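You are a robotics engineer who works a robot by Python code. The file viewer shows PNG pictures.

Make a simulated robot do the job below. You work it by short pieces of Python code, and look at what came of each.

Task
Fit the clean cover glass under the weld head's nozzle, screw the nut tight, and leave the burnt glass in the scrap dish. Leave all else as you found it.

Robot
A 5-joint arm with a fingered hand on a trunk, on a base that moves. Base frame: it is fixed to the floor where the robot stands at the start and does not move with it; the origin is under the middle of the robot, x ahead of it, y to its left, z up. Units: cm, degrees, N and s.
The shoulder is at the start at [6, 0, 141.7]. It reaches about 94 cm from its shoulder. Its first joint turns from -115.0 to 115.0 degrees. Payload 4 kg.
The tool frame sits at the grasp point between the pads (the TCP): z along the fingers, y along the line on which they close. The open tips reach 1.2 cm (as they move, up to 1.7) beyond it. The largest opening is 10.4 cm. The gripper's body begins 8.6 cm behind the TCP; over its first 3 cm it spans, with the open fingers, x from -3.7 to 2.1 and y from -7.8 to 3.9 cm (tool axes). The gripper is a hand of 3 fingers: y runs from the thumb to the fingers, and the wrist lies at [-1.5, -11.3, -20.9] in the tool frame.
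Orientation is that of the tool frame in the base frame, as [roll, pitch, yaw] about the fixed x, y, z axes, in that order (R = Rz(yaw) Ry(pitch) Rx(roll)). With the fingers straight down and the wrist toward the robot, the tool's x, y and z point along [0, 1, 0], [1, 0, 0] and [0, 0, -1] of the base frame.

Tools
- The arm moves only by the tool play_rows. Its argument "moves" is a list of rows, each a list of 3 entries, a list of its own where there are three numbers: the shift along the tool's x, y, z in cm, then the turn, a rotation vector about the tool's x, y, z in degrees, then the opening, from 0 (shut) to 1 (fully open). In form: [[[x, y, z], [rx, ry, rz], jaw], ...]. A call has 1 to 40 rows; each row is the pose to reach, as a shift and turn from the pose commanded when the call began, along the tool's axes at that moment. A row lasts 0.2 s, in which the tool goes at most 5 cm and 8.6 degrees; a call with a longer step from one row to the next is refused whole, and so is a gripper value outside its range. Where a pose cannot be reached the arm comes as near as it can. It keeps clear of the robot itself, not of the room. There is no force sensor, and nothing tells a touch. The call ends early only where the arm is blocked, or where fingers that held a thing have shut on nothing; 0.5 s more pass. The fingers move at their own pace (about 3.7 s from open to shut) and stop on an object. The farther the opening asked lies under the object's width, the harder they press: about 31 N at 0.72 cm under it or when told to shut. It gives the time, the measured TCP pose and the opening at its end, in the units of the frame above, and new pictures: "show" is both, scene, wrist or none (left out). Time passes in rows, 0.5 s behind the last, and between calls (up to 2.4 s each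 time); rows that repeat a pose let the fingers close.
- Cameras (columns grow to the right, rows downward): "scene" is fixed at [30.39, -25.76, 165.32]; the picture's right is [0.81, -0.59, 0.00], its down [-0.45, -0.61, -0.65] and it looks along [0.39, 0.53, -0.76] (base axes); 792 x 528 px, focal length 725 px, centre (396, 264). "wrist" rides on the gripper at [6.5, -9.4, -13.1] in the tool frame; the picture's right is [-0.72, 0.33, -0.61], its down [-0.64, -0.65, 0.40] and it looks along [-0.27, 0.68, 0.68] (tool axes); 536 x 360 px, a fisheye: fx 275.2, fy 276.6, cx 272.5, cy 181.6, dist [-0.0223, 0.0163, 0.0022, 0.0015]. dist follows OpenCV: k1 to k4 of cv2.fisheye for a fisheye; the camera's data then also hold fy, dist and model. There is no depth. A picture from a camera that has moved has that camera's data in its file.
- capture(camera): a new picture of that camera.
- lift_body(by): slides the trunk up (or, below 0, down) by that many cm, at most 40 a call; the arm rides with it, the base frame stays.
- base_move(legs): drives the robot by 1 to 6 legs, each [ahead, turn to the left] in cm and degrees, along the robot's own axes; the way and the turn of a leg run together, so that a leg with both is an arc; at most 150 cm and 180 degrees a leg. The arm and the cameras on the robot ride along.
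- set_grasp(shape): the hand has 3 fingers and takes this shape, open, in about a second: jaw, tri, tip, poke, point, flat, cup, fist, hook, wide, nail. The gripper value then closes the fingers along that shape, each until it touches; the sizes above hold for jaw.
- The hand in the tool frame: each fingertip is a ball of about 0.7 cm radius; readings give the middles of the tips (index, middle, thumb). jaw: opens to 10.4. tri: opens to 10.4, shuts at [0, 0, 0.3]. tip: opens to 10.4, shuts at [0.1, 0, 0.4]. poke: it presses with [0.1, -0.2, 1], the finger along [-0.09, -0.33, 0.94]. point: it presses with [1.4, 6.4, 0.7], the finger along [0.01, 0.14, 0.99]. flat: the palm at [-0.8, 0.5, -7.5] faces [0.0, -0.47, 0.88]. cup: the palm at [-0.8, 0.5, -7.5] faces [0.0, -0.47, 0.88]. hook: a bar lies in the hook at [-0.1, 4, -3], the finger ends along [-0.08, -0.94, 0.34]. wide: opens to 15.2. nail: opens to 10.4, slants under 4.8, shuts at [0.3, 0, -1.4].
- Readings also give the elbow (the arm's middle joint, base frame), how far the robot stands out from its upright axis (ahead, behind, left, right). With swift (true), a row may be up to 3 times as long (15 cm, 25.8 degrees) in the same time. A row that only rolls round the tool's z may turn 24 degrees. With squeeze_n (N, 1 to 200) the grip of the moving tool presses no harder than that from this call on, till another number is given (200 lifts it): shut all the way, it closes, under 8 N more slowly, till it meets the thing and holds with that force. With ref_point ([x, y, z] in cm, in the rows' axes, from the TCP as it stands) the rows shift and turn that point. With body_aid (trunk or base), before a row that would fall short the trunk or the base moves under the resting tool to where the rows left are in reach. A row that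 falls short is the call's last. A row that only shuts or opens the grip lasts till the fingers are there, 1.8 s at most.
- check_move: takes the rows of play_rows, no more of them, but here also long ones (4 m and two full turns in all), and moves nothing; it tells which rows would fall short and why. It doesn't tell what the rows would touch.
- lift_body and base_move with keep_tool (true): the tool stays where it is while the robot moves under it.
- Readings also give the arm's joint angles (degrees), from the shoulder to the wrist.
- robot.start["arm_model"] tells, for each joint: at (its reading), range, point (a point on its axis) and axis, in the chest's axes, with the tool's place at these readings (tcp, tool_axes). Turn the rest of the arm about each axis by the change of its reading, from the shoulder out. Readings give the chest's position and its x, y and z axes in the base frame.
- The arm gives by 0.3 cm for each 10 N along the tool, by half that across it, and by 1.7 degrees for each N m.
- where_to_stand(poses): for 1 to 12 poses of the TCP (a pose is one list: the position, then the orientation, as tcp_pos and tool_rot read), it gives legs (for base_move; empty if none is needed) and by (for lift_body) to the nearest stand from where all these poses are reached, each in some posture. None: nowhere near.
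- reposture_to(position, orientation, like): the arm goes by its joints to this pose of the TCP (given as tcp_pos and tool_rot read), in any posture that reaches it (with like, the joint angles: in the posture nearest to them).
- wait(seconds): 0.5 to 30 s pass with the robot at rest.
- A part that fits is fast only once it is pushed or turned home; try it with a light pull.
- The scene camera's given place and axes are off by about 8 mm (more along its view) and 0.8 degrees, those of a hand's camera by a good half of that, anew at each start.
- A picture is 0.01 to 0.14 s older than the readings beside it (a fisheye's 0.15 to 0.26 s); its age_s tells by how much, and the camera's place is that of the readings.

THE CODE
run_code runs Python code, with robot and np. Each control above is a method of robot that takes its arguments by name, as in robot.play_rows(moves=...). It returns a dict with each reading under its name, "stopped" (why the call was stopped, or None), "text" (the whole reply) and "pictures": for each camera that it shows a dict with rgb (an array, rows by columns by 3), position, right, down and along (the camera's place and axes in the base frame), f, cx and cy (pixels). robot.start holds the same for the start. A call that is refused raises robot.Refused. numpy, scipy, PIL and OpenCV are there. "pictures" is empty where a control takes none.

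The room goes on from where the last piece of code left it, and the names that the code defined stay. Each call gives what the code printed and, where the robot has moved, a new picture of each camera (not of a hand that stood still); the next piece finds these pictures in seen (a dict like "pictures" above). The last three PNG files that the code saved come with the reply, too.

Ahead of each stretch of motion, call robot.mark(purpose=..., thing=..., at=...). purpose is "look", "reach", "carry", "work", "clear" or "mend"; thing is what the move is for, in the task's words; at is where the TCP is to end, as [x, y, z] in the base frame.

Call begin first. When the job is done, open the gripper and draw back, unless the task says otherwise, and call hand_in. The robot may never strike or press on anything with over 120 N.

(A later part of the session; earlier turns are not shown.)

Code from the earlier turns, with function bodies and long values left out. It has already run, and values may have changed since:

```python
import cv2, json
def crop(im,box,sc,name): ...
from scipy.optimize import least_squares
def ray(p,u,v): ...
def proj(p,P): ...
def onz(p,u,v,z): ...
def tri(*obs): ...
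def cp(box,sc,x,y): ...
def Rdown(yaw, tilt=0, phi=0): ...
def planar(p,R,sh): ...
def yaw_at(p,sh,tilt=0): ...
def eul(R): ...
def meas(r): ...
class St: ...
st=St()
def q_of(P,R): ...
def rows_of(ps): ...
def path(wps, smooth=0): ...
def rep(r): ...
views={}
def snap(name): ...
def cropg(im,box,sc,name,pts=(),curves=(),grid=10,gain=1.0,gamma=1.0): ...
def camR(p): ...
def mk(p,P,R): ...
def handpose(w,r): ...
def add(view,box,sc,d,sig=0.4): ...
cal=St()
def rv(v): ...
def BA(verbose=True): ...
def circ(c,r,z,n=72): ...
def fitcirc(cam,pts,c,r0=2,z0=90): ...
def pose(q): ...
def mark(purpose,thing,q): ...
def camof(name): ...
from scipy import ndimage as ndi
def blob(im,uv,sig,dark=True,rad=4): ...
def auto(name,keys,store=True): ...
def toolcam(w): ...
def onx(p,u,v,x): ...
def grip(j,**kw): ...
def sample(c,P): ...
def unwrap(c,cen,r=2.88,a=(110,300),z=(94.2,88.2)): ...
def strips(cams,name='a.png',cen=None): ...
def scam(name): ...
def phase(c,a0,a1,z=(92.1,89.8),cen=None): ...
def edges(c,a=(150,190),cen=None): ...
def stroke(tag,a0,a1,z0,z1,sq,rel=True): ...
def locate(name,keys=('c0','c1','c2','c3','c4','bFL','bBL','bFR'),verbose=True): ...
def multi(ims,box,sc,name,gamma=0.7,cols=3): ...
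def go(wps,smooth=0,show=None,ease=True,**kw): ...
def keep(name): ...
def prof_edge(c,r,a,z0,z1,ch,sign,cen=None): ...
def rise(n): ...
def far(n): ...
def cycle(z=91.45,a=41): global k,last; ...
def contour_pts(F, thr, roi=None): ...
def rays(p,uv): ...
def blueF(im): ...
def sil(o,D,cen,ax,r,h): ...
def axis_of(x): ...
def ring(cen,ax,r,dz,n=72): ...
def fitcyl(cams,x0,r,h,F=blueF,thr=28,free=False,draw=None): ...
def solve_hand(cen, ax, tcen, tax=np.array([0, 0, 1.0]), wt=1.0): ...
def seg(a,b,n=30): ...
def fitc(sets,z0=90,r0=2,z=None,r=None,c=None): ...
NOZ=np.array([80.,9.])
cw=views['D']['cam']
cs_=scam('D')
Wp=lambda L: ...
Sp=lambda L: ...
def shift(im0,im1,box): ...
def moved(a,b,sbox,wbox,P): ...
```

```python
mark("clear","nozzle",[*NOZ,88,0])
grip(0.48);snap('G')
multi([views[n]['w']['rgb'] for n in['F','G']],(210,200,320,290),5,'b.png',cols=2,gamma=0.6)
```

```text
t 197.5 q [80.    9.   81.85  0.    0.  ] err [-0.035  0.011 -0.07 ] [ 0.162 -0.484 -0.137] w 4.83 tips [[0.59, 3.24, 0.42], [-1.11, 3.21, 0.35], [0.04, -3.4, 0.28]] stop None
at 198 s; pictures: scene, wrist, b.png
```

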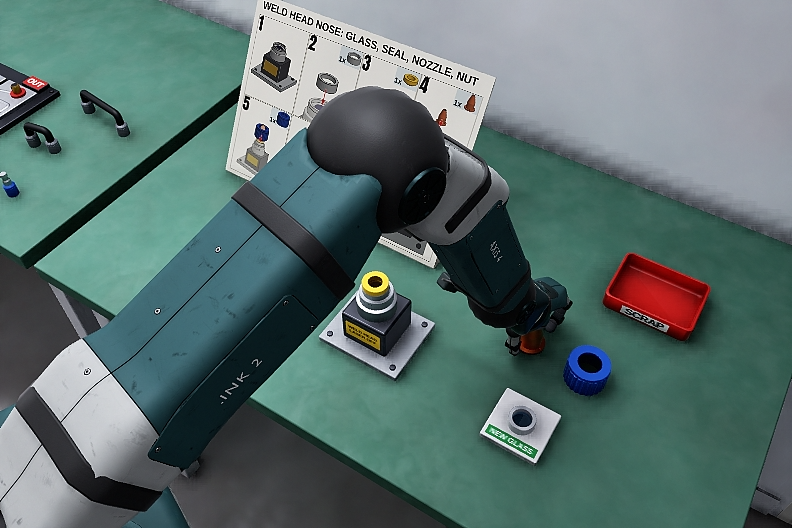

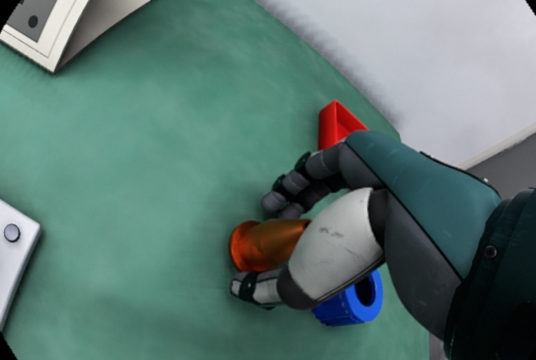

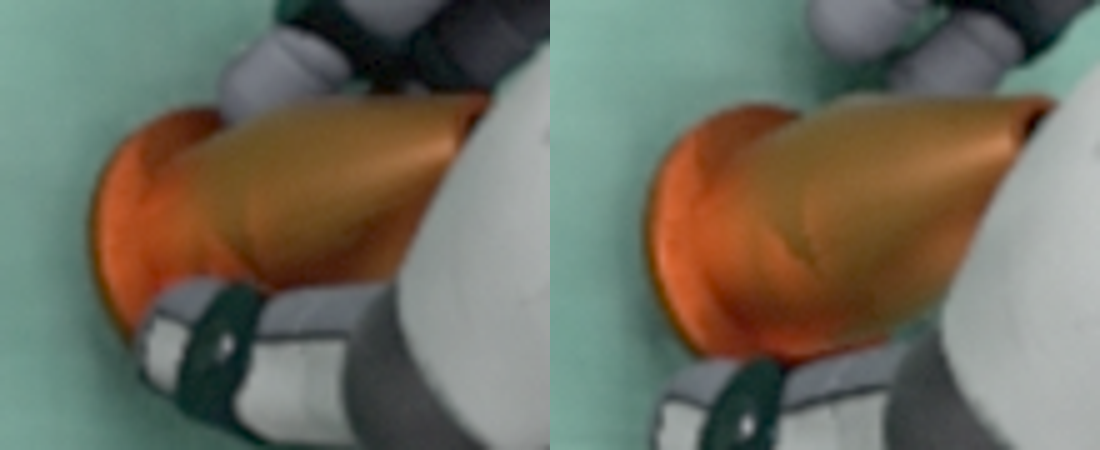

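```python
SG=np.array([63.36,23.24])
mark("reach","seal",[*SG,91.68,0])
go([([*NOZ,89.5,0,0],None,2.6),([74,14,95,0,0],0.5,4),([*SG,96.5,0,0],0.5,3.5),([*SG,91.68,0,0],0.48,1.3)],smooth=1);snap('H');locate('H')
P,R=views['H']['H'];print(R.T@(np.array([63.55,23.25,91.58])-P))
cw=views['H']['cam'];cs_=scam('H');T=P+np.array(st.last['fingertips'])@R.T
cs=[circ((63.55,23.25),1.8,91.94),circ((63.55,23.25),1.8,91.2),circ((63.58,23.22),2.79,88.5),circ((63.55,23.25),0.99,91.94,36)]
cropg(cw['rgb'],(190,175,320,315),7,'a.png',gamma=0.7,curves=[proj(cw,c) for c in cs],pts=proj(cw,T))
cropg(cs_['rgb'],(345,250,410,325),13,'b.png',gamma=0.7,curves=[proj(cs_,c) for c in cs],pts=proj(cs_,T))
```

```text
t 201.2 q [63.36 23.24 91.68  0.    0.  ] err [-0.157  0.013  0.04 ] [ 0.179 -0.135 -0.032] w 5.02 tips [[0.59, 3.24, 0.42], [-1.11, 3.21, 0.35], [0.04, -3.4, 0.28]] stop None
H ['c0', 'c1', 'c2', 'c3', 'c4', 'bFL', 'bBL'] cost 1.7 G at [63.307 23.275 91.801]
[-0.251  0.206  0.542]
at 201 s; pictures: scene, wrist, a.png, b.png
```

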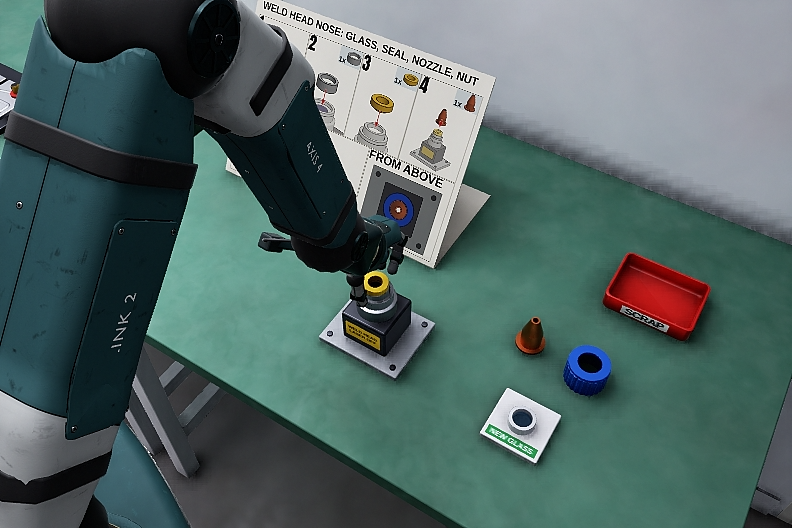

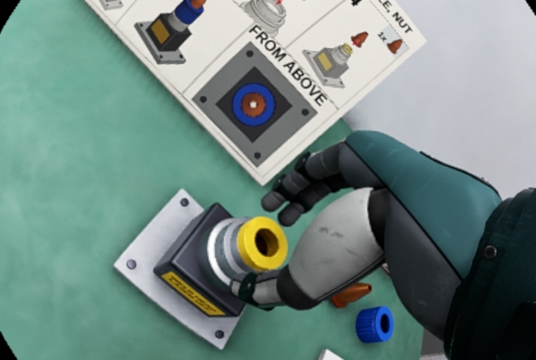

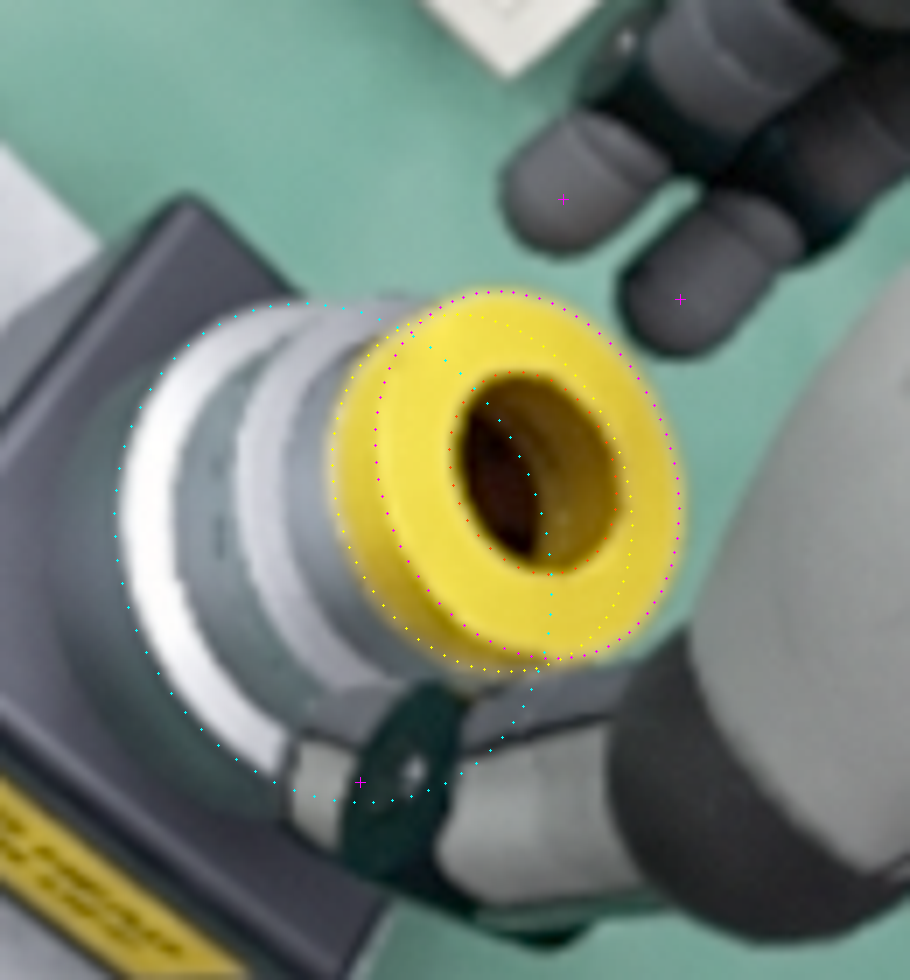

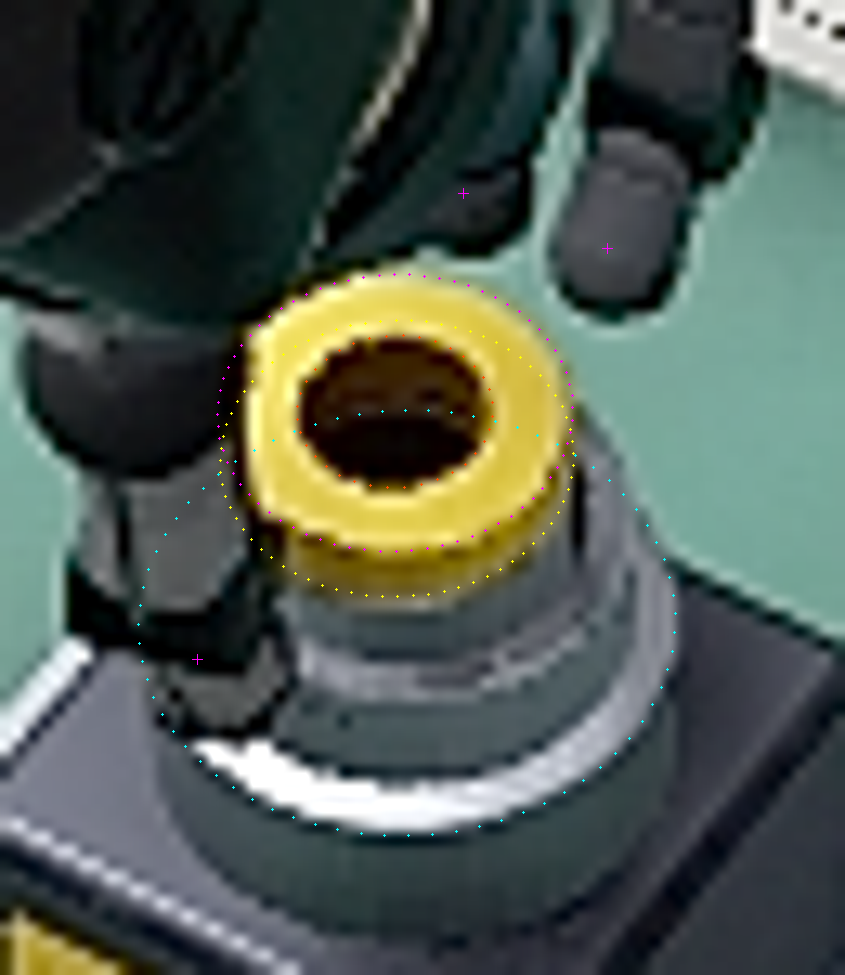

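```python
go([([*SG,91.55,0,0],0.42,1)],ease=False,squeeze_n=6)
grip(0.0,squeeze_n=6);snap('I');locate('I')
multi([views[n]['w']['rgb'] for n in['H','I']],(200,190,320,300),5,'a.png',cols=2)
```

```text
t 201.9 q [63.36 23.24 91.55  0.    0.  ] err [-0.077  0.113  0.15 ] [ 0.179 -0.135 -0.032] w 4.57 tips [[0.62, 3.01, 0.5], [-1.1, 2.98, 0.49], [-0.01, -3.09, 0.28]] stop None
t 203.2 q [63.36 23.24 91.55  0.    0.  ] err [-0.067  0.133  0.12 ] [ 0.179 -0.135 -0.032] w 3.16 tips [[0.53, 2.24, 0.45], [-1.15, 2.19, 0.43], [0.01, -2.21, 0.32]] stop None
I ['c0', 'c1', 'c2', 'c3', 'c4', 'bFL', 'bBL'] cost 1.4 G at [63.314 23.324 91.629]
at 203 s; pictures: scene, wrist, a.png
```

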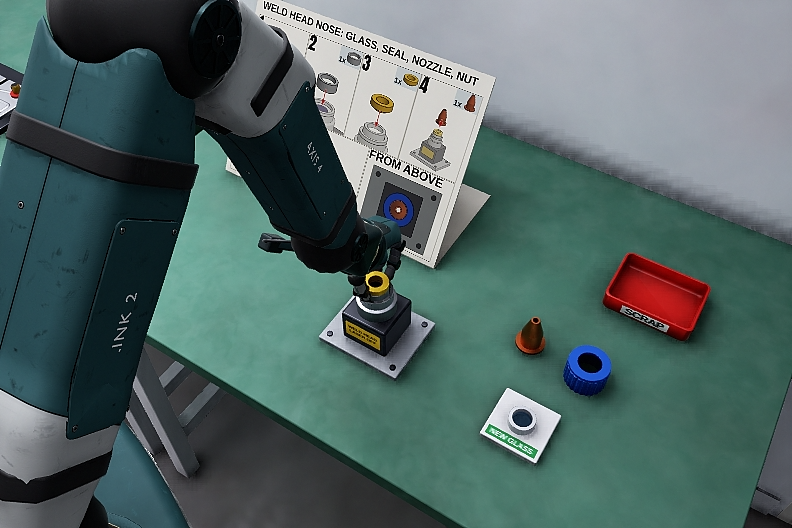

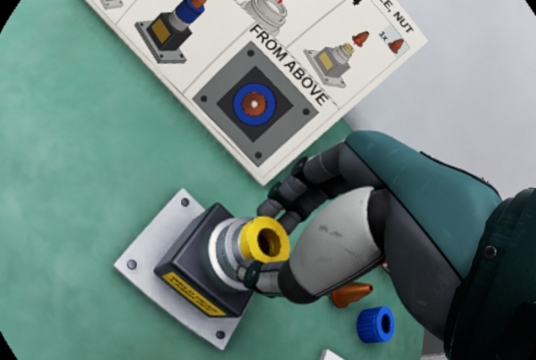

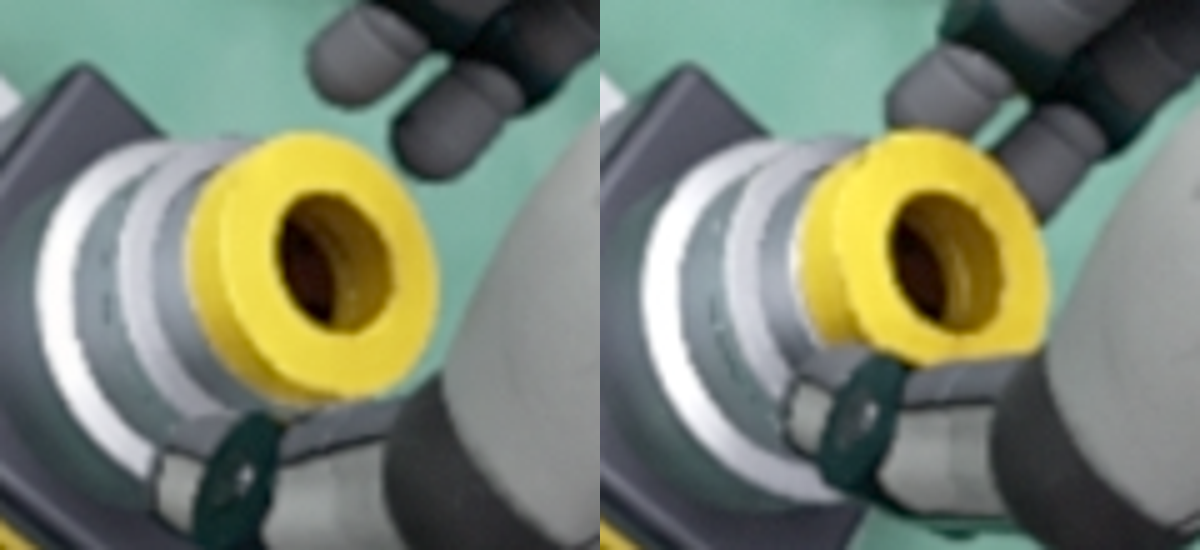

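```python
SEAL=np.array([68.5,10.5])
mark("carry","seal",[*SEAL,81,0])
go([([*SG,92.35,0,0],None,0.4),([*SG,94.6,0,0],None,1)]);snap('J');locate('J')
cw=views['J']['cam'];cs_=scam('J')
cropg(cw['rgb'],(180,200,305,305),9,'a.png',gamma=0.7)
cropg(cs_['rgb'],(350,250,405,320),15,'b.png',gamma=0.7)
```

```text
t 204.8 q [63.36 23.24 94.6   0.    0.  ] err [-0.027  0.043  0.07 ] [ 0.179 -0.135 -0.032] w 3.07 tips [[0.53, 2.24, 0.45], [-1.15, 2.19, 0.43], [-0.03, -2.44, 0.35]] stop None
J ['c0', 'c1', 'c2', 'c3', 'c4', 'bFL', 'bBL'] cost 0.8 G at [63.409 23.307 94.68 ]
at 205 s; pictures: scene, wrist, a.png, b.png
```

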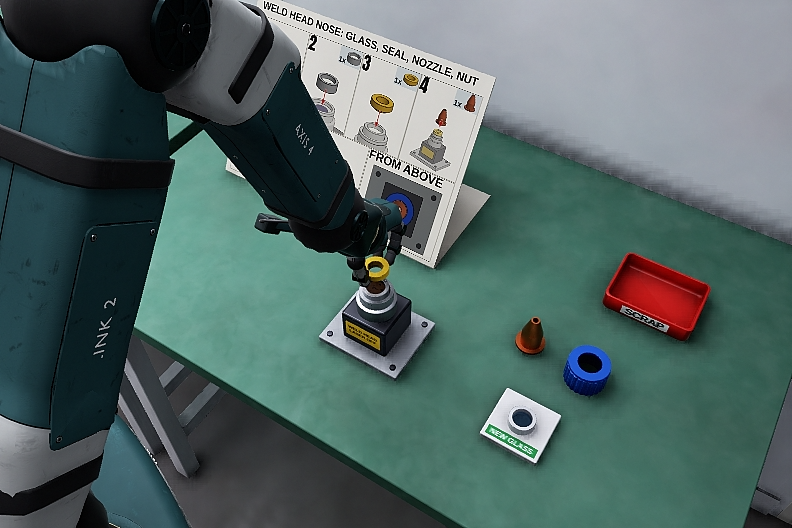

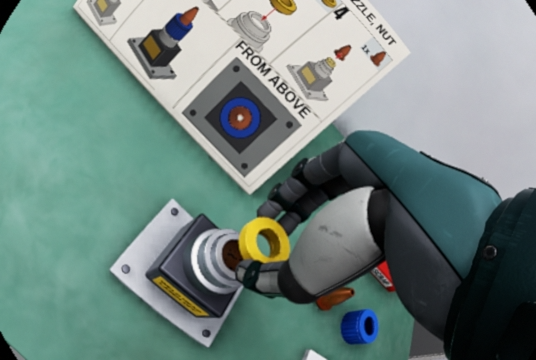

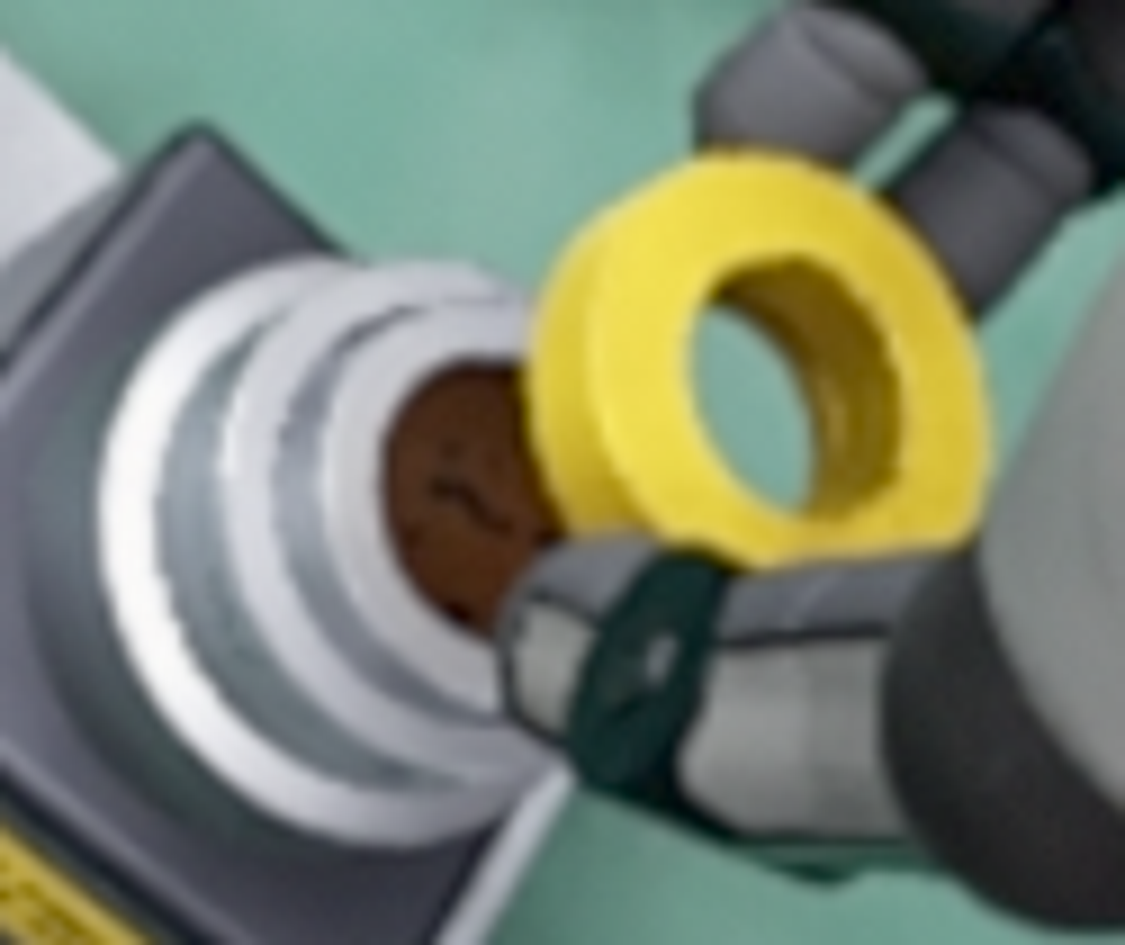

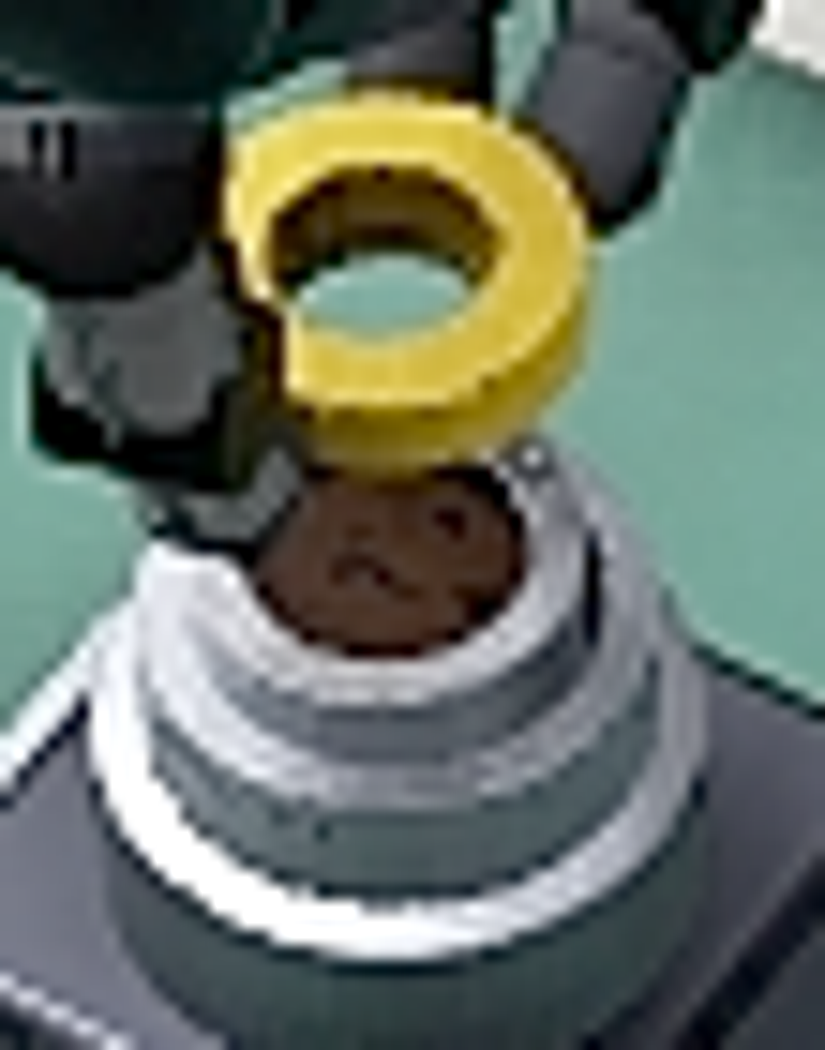

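```python
Wp=lambda L:[cp((180,200),9,*p) for p in L];Sp=lambda L:[cp((350,250),15,*p) for p in L]
a=fitc([(cw,Wp([(780,252),(715,283),(688,360),(710,450),(770,510),(830,518),(890,480),(905,410),(885,320),(835,268)])),(cs_,Sp([(380,163),(300,195),(268,255),(310,325),(390,342),(470,310),(505,250),(470,190)]))],95);print('seal hole',a)
print('seal inner bottom',fitc([(cw,Wp([(720,303),(770,335),(805,400),(815,470)])),(cs_,Sp([(305,295),(345,263),(395,252),(445,265),(480,290)]))],94,r=a[3],c=a[:2]))
print('glass hole',fitc([(cw,Wp([(500,358),(440,368),(395,415),(380,490),(405,575),(470,635)])),(cs_,Sp([(255,590),(300,642),(380,660),(460,637),(520,580),(525,520),(490,475)]))],91))
print('glass top',fitc([(cw,Wp([(480,303),(410,320),(345,385),(322,480),(345,590),(410,675),(480,715)])),(cs_,Sp([(215,610),(280,685),(380,708),(480,685),(555,620),(583,550)]))],91))
print('neck top',fitc([(cw,Wp([(450,260),(350,275),(260,350),(222,470),(250,620),(340,735),(450,775)])),(cs_,Sp([(148,620),(190,725),(280,790),(390,810),(510,785),(605,715),(645,620),(620,510)]))],90))
print('shoulder',fitc([(cw,Wp([(300,257),(200,295),(120,400),(100,520),(130,670),(220,790),(350,847),(470,830)])),(cs_,Sp([(110,630),(88,720),(130,840),(240,930),(400,962),(550,925),(660,840),(705,720)]))],89))
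go([([65,19,94.8,0,0],None,2.5),([68,11.5,90,0,0],None,3.5),([*SEAL,84.5,0,0],None,2.8),([*SEAL,81.45,0,0],None,1.1)],smooth=1);snap('K')
```

```text
seal hole [63.656 23.188 94.992  1.011  0.028]
seal inner bottom [63.656 23.188 93.779  1.011  0.062]
glass hole [63.537 23.195 91.008  1.25   0.027]
glass top [63.449 23.14  91.149  1.797  0.051]
neck top [63.59  23.221 90.131  2.302  0.049]
shoulder [63.593 23.21  88.566  2.803  0.032]
t 207.6 q [68.5  10.5  81.45  0.    0.  ] err [ 0.012 -0.038 -0.15 ] [ 0.08   0.116 -0.306] w 3.05 tips [[0.53, 2.24, 0.45], [-1.15, 2.19, 0.43], [-0.06, -2.3, 0.34]] stop None
at 208 s; pictures: scene, wrist
```

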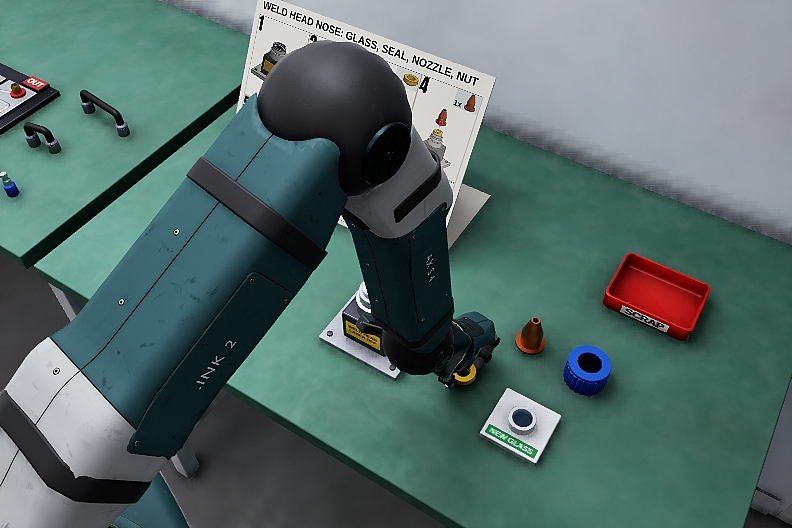

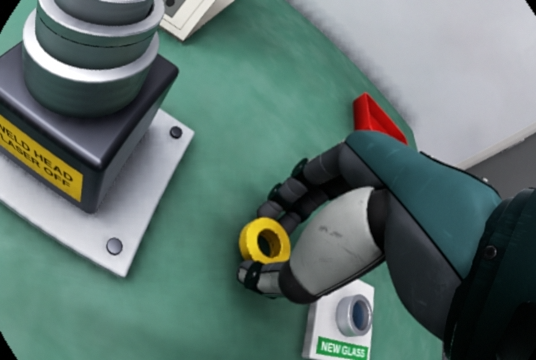

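```python
go([([*SEAL,81.05,0,0],None,0.25)]);snap('L')
moved('K','L',(456,372,478,388),(244,216,294,260),np.r_[SEAL,81]);moved('K','L',(462,310,498,340),(100,232,130,262),np.r_[SEAL,90])
mark("clear","seal",[*SEAL,86,0])
grip(0.48);snap('M')
multi([views[n]['w']['rgb'] for n in['K','L','M']],(220,195,310,295),4,'b.png',gamma=0.7)
c=camof('M')
cropg(c['rgb'],(0,0,240,290),4,'a.png',pts=[proj(c,cal.X[k]) for k in('bFR','bBR','pFR','pBR','l2','l3')],curves=[proj(c,circ((63.59,23.22),2.8,88.55)),proj(c,circ((63.59,23.22),2.3,90.13))])
cropg(c['rgb'],(295,270,385,360),10,'c.png',pts=[proj(c,cal.X[k]) for k in('g','gBR','gFL')])
```

```text
t 208.2 q [68.5  10.5  81.05  0.    0.  ] err [ 0.022  0.082 -0.04 ] [ 0.062  0.215 -0.205] w 3.05 tips [[0.53, 2.24, 0.45], [-1.15, 2.19, 0.43], [-0.06, -2.3, 0.34]] stop None
K L scene px [-0.659  1.428] dz -0.383 in-hand px [0.025 0.028]
K L scene px [-0.752  1.813] dz -0.419 in-hand px [ 1.965 -1.438]
t 209.4 q [68.5  10.5  81.05  0.    0.  ] err [ 0.042 -0.108 -0.02 ] [ 0.08   0.117 -0.206] w 4.82 tips [[0.56, 3.16, 0.43], [-1.2, 3.2, 0.46], [-0.05, -3.26, 0.21]] stop None
at 209 s; pictures: scene, wrist, b.png, a.png, c.png
```

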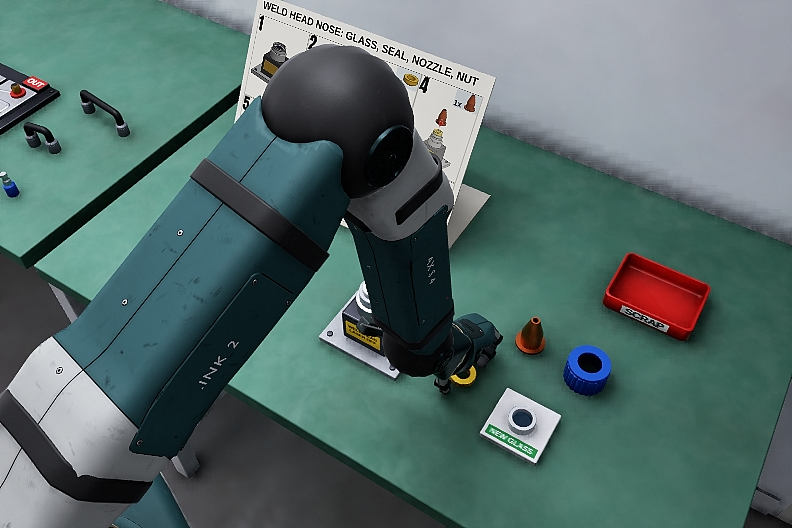

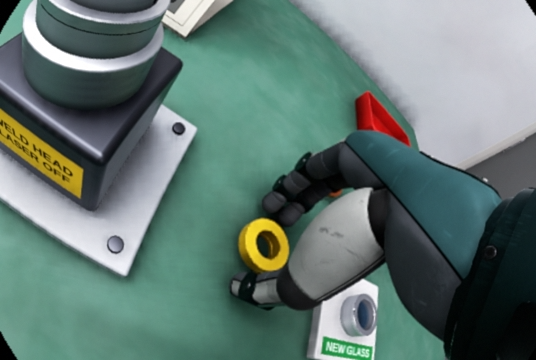

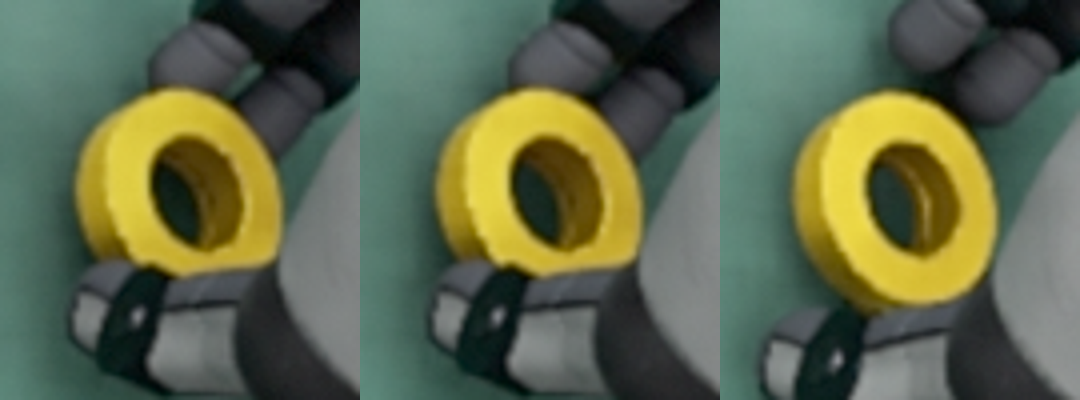

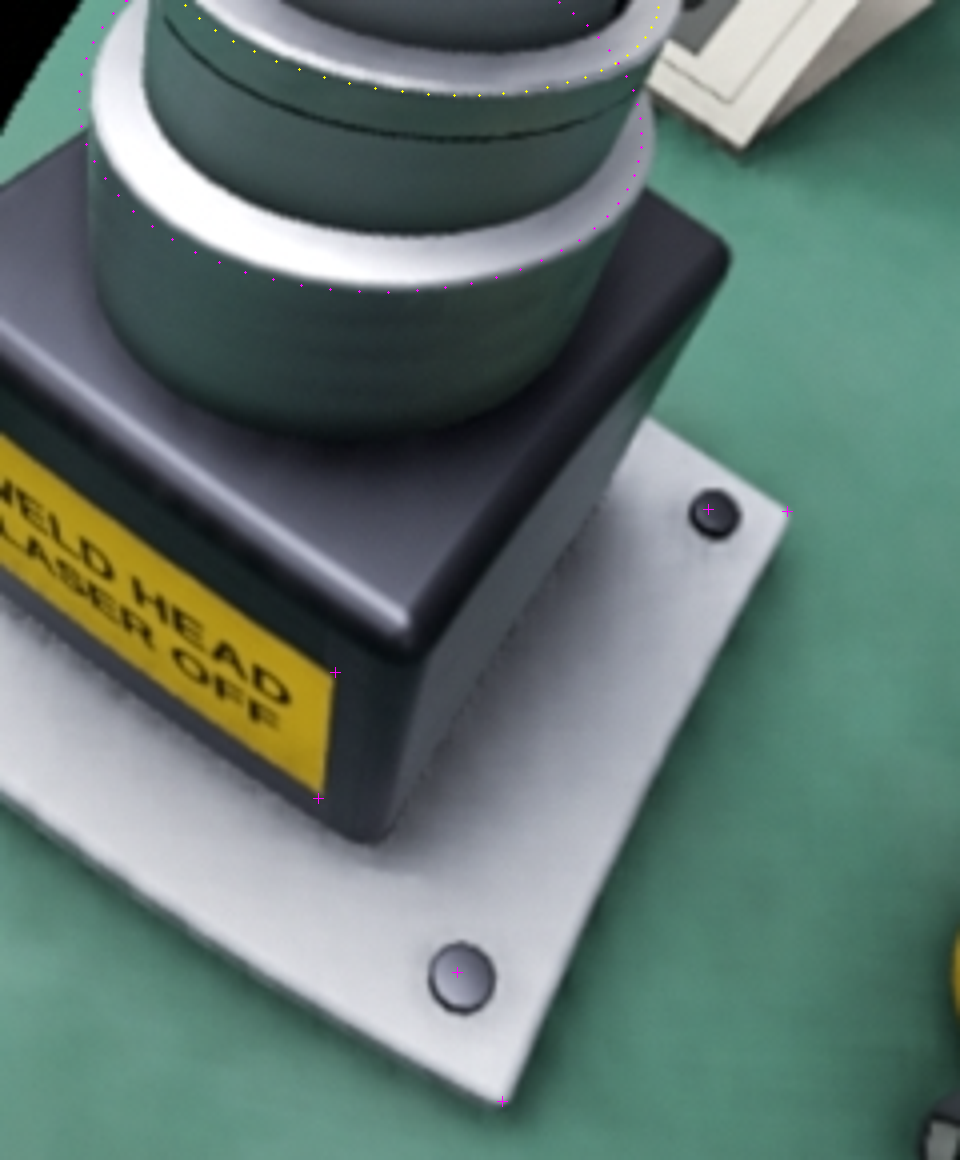

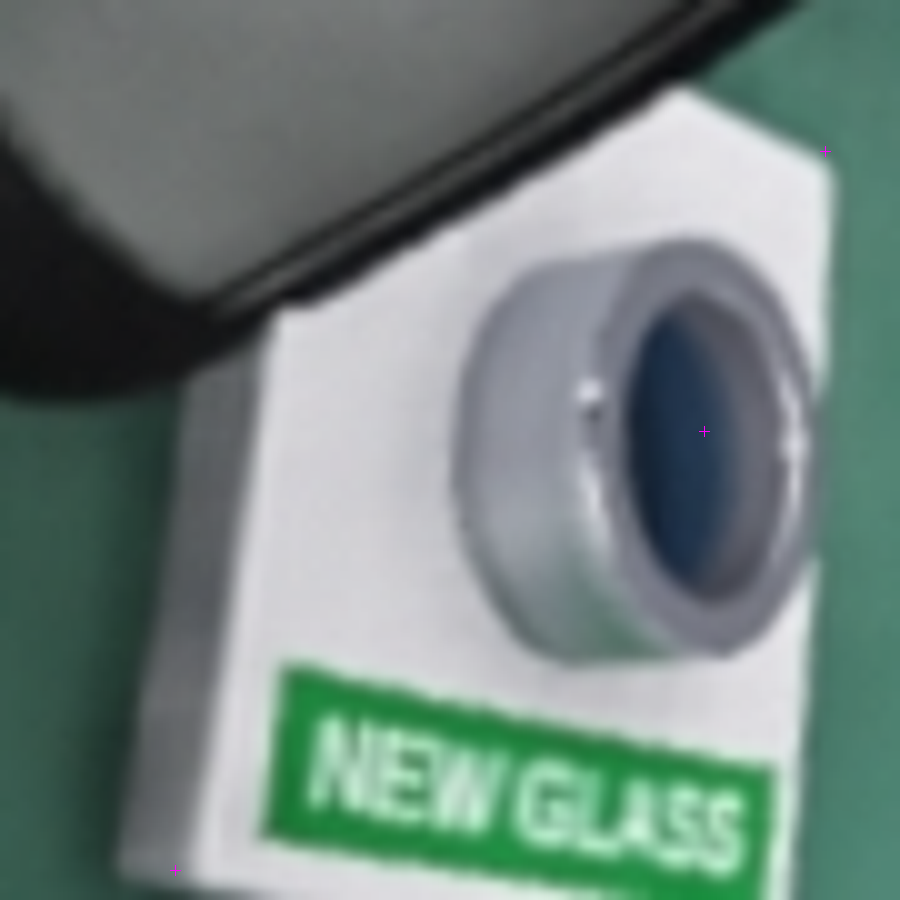

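```python
GG=np.array([63.4,23.2])
mark("reach","burnt glass",[*GG,90.84,0])
go([([*SEAL,88,0,0],None,3),([67.5,13,95,0,0],None,3.5),([64,21.5,95.5,0,0],None,3.2),([*GG,93.5,0,0],None,2),([*GG,90.84,0,0],0.45,1.0)],smooth=1);snap('N');locate('N')
P,R=views['N']['H'];print(R.T@(np.array([63.52,23.2,91.13])-P))
cw=views['N']['cam'];cs_=scam('N');T=P+np.array(st.last['fingertips'])@R.T
cs=[circ((63.52,23.2),1.77,91.13),circ((63.59,23.22),2.3,90.13),circ((63.59,23.22),2.8,88.55),circ((63.52,23.2),1.25,91.13,36)]
cropg(cw['rgb'],(190,175,320,315),7,'a.png',gamma=0.7,curves=[proj(cw,c) for c in cs],pts=proj(cw,T))
cropg(cs_['rgb'],(345,250,410,325),13,'b.png',gamma=0.7,curves=[proj(cs_,c) for c in cs],pts=proj(cs_,T))
```

```text
t 212.9 q [63.4  23.2  90.84  0.    0.  ] err [ 0.003  0.042 -0.01 ] [ 0.268 -0.091 -0.27 ] w 4.71 tips [[0.56, 3.13, 0.4], [-1.12, 3.06, 0.38], [-0.09, -3.17, 0.33]] stop None
N ['c0', 'c1', 'c2', 'c3', 'c4', 'bFL', 'bBL'] cost 2.3 G at [63.358 23.253 90.93 ]
[-0.238  0.122  0.12 ]
at 213 s; pictures: scene, wrist, a.png, b.png
```

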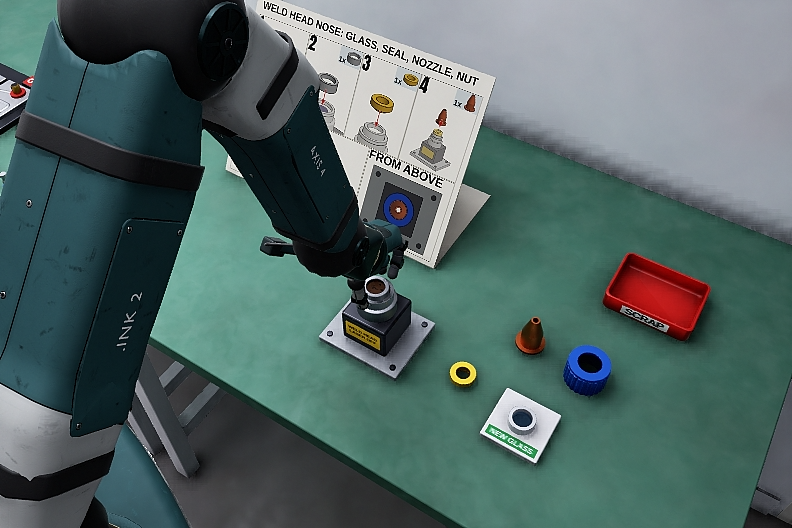

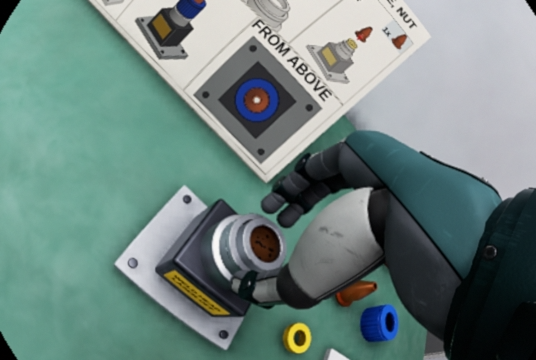

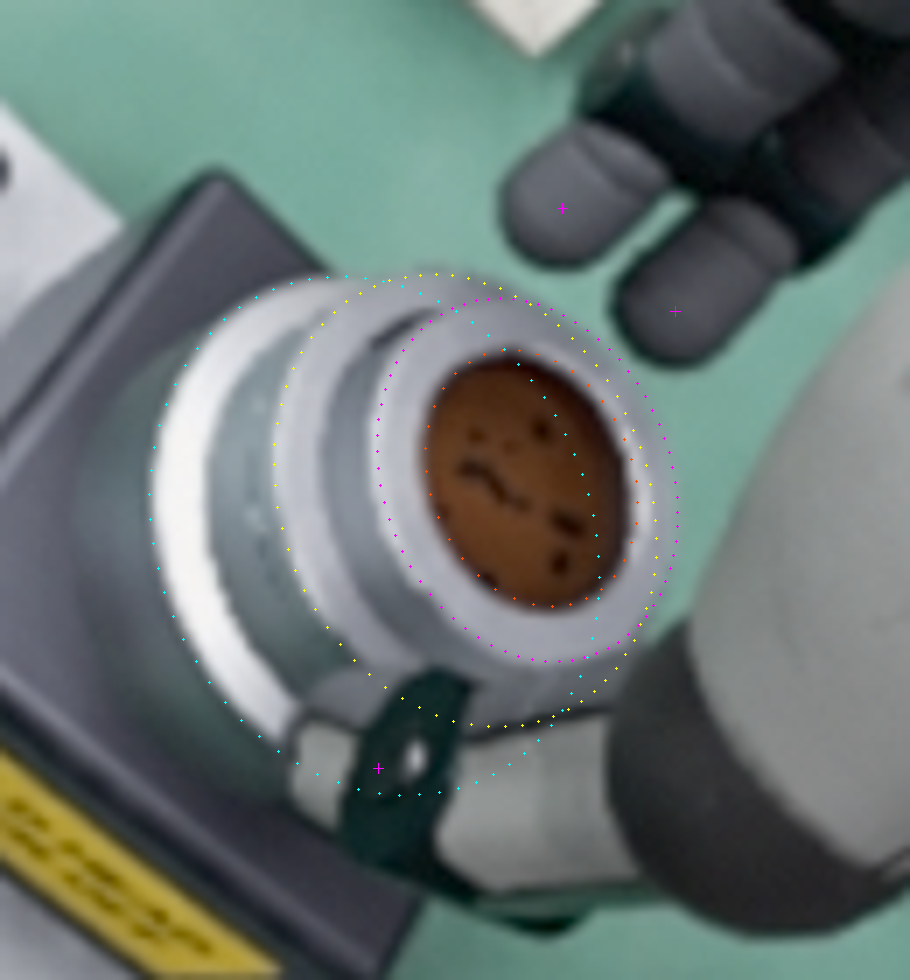

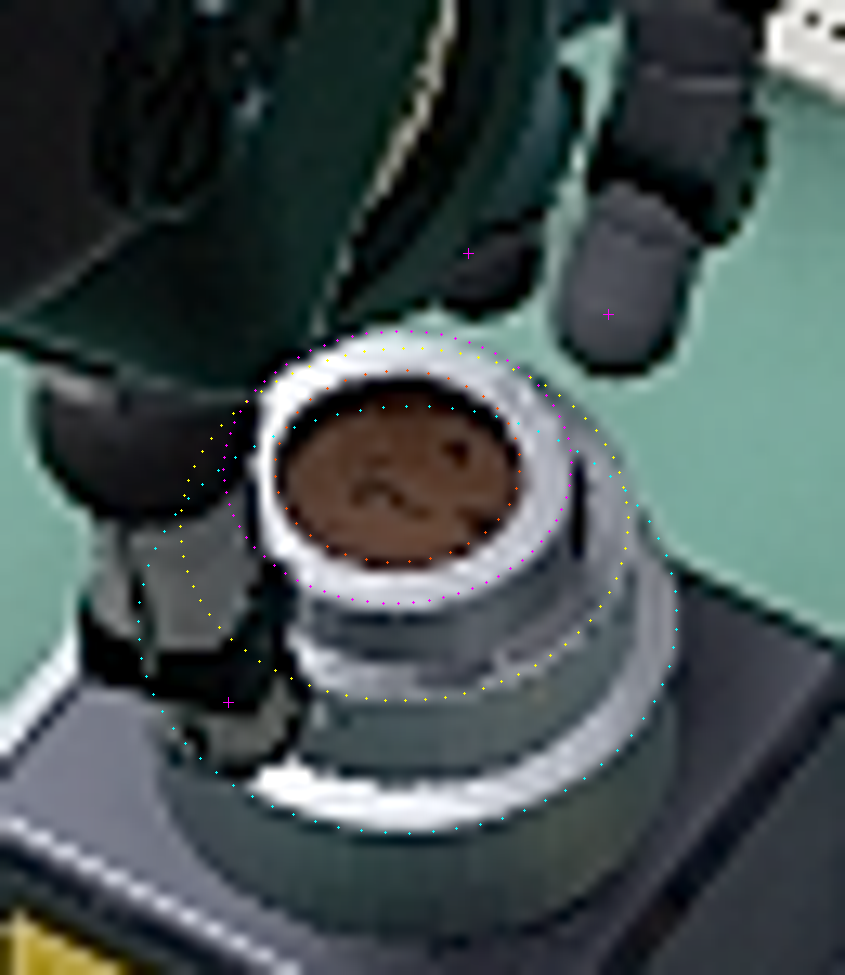

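```python
grip(0.0,squeeze_n=6);snap('O');locate('O')
mark("carry","burnt glass",[99,4.5,82,0,14])
go([([*GG,91.7,0,0],None,0.43),([*GG,94.6,0,0],None,1)]);snap('P');locate('P')
cw=views['P']['cam'];cs_=scam('P')
cropg(cw['rgb'],(180,200,305,305),9,'a.png',gamma=0.8)
cropg(cs_['rgb'],(350,250,405,320),15,'b.png',gamma=0.8)
cropg(cs_['rgb'],(595,245,720,350),8,'c.png',gamma=0.8)
```

```text
t 214.2 q [63.4  23.2  90.84  0.    0.  ] err [ 0.063  0.002 -0.01 ] [ 0.356 -0.27  -0.17 ] w 2.94 tips [[0.64, 2.21, 0.45], [-1.13, 2.39, 0.52], [0.02, -2.17, 0.26]] stop None
O ['c0', 'c1', 'c2', 'c3', 'c4', 'bFL', 'bBL'] cost 1.9 G at [63.483 23.288 90.964]
t 215.7 q [63.4 23.2 94.6  0.   0. ] err [0.043 0.042 0.03 ] [ 0.134 -0.046 -0.37 ] w 3.07 tips [[0.64, 2.21, 0.45], [-1.09, 2.21, 0.4], [-0.03, -2.38, 0.28]] stop None
P ['c0', 'c1', 'c2', 'c3', 'c4', 'bFL', 'bBL'] cost 1.0 G at [63.471 23.286 94.651]
at 216 s; pictures: scene, wrist, a.png, b.png, c.png
```

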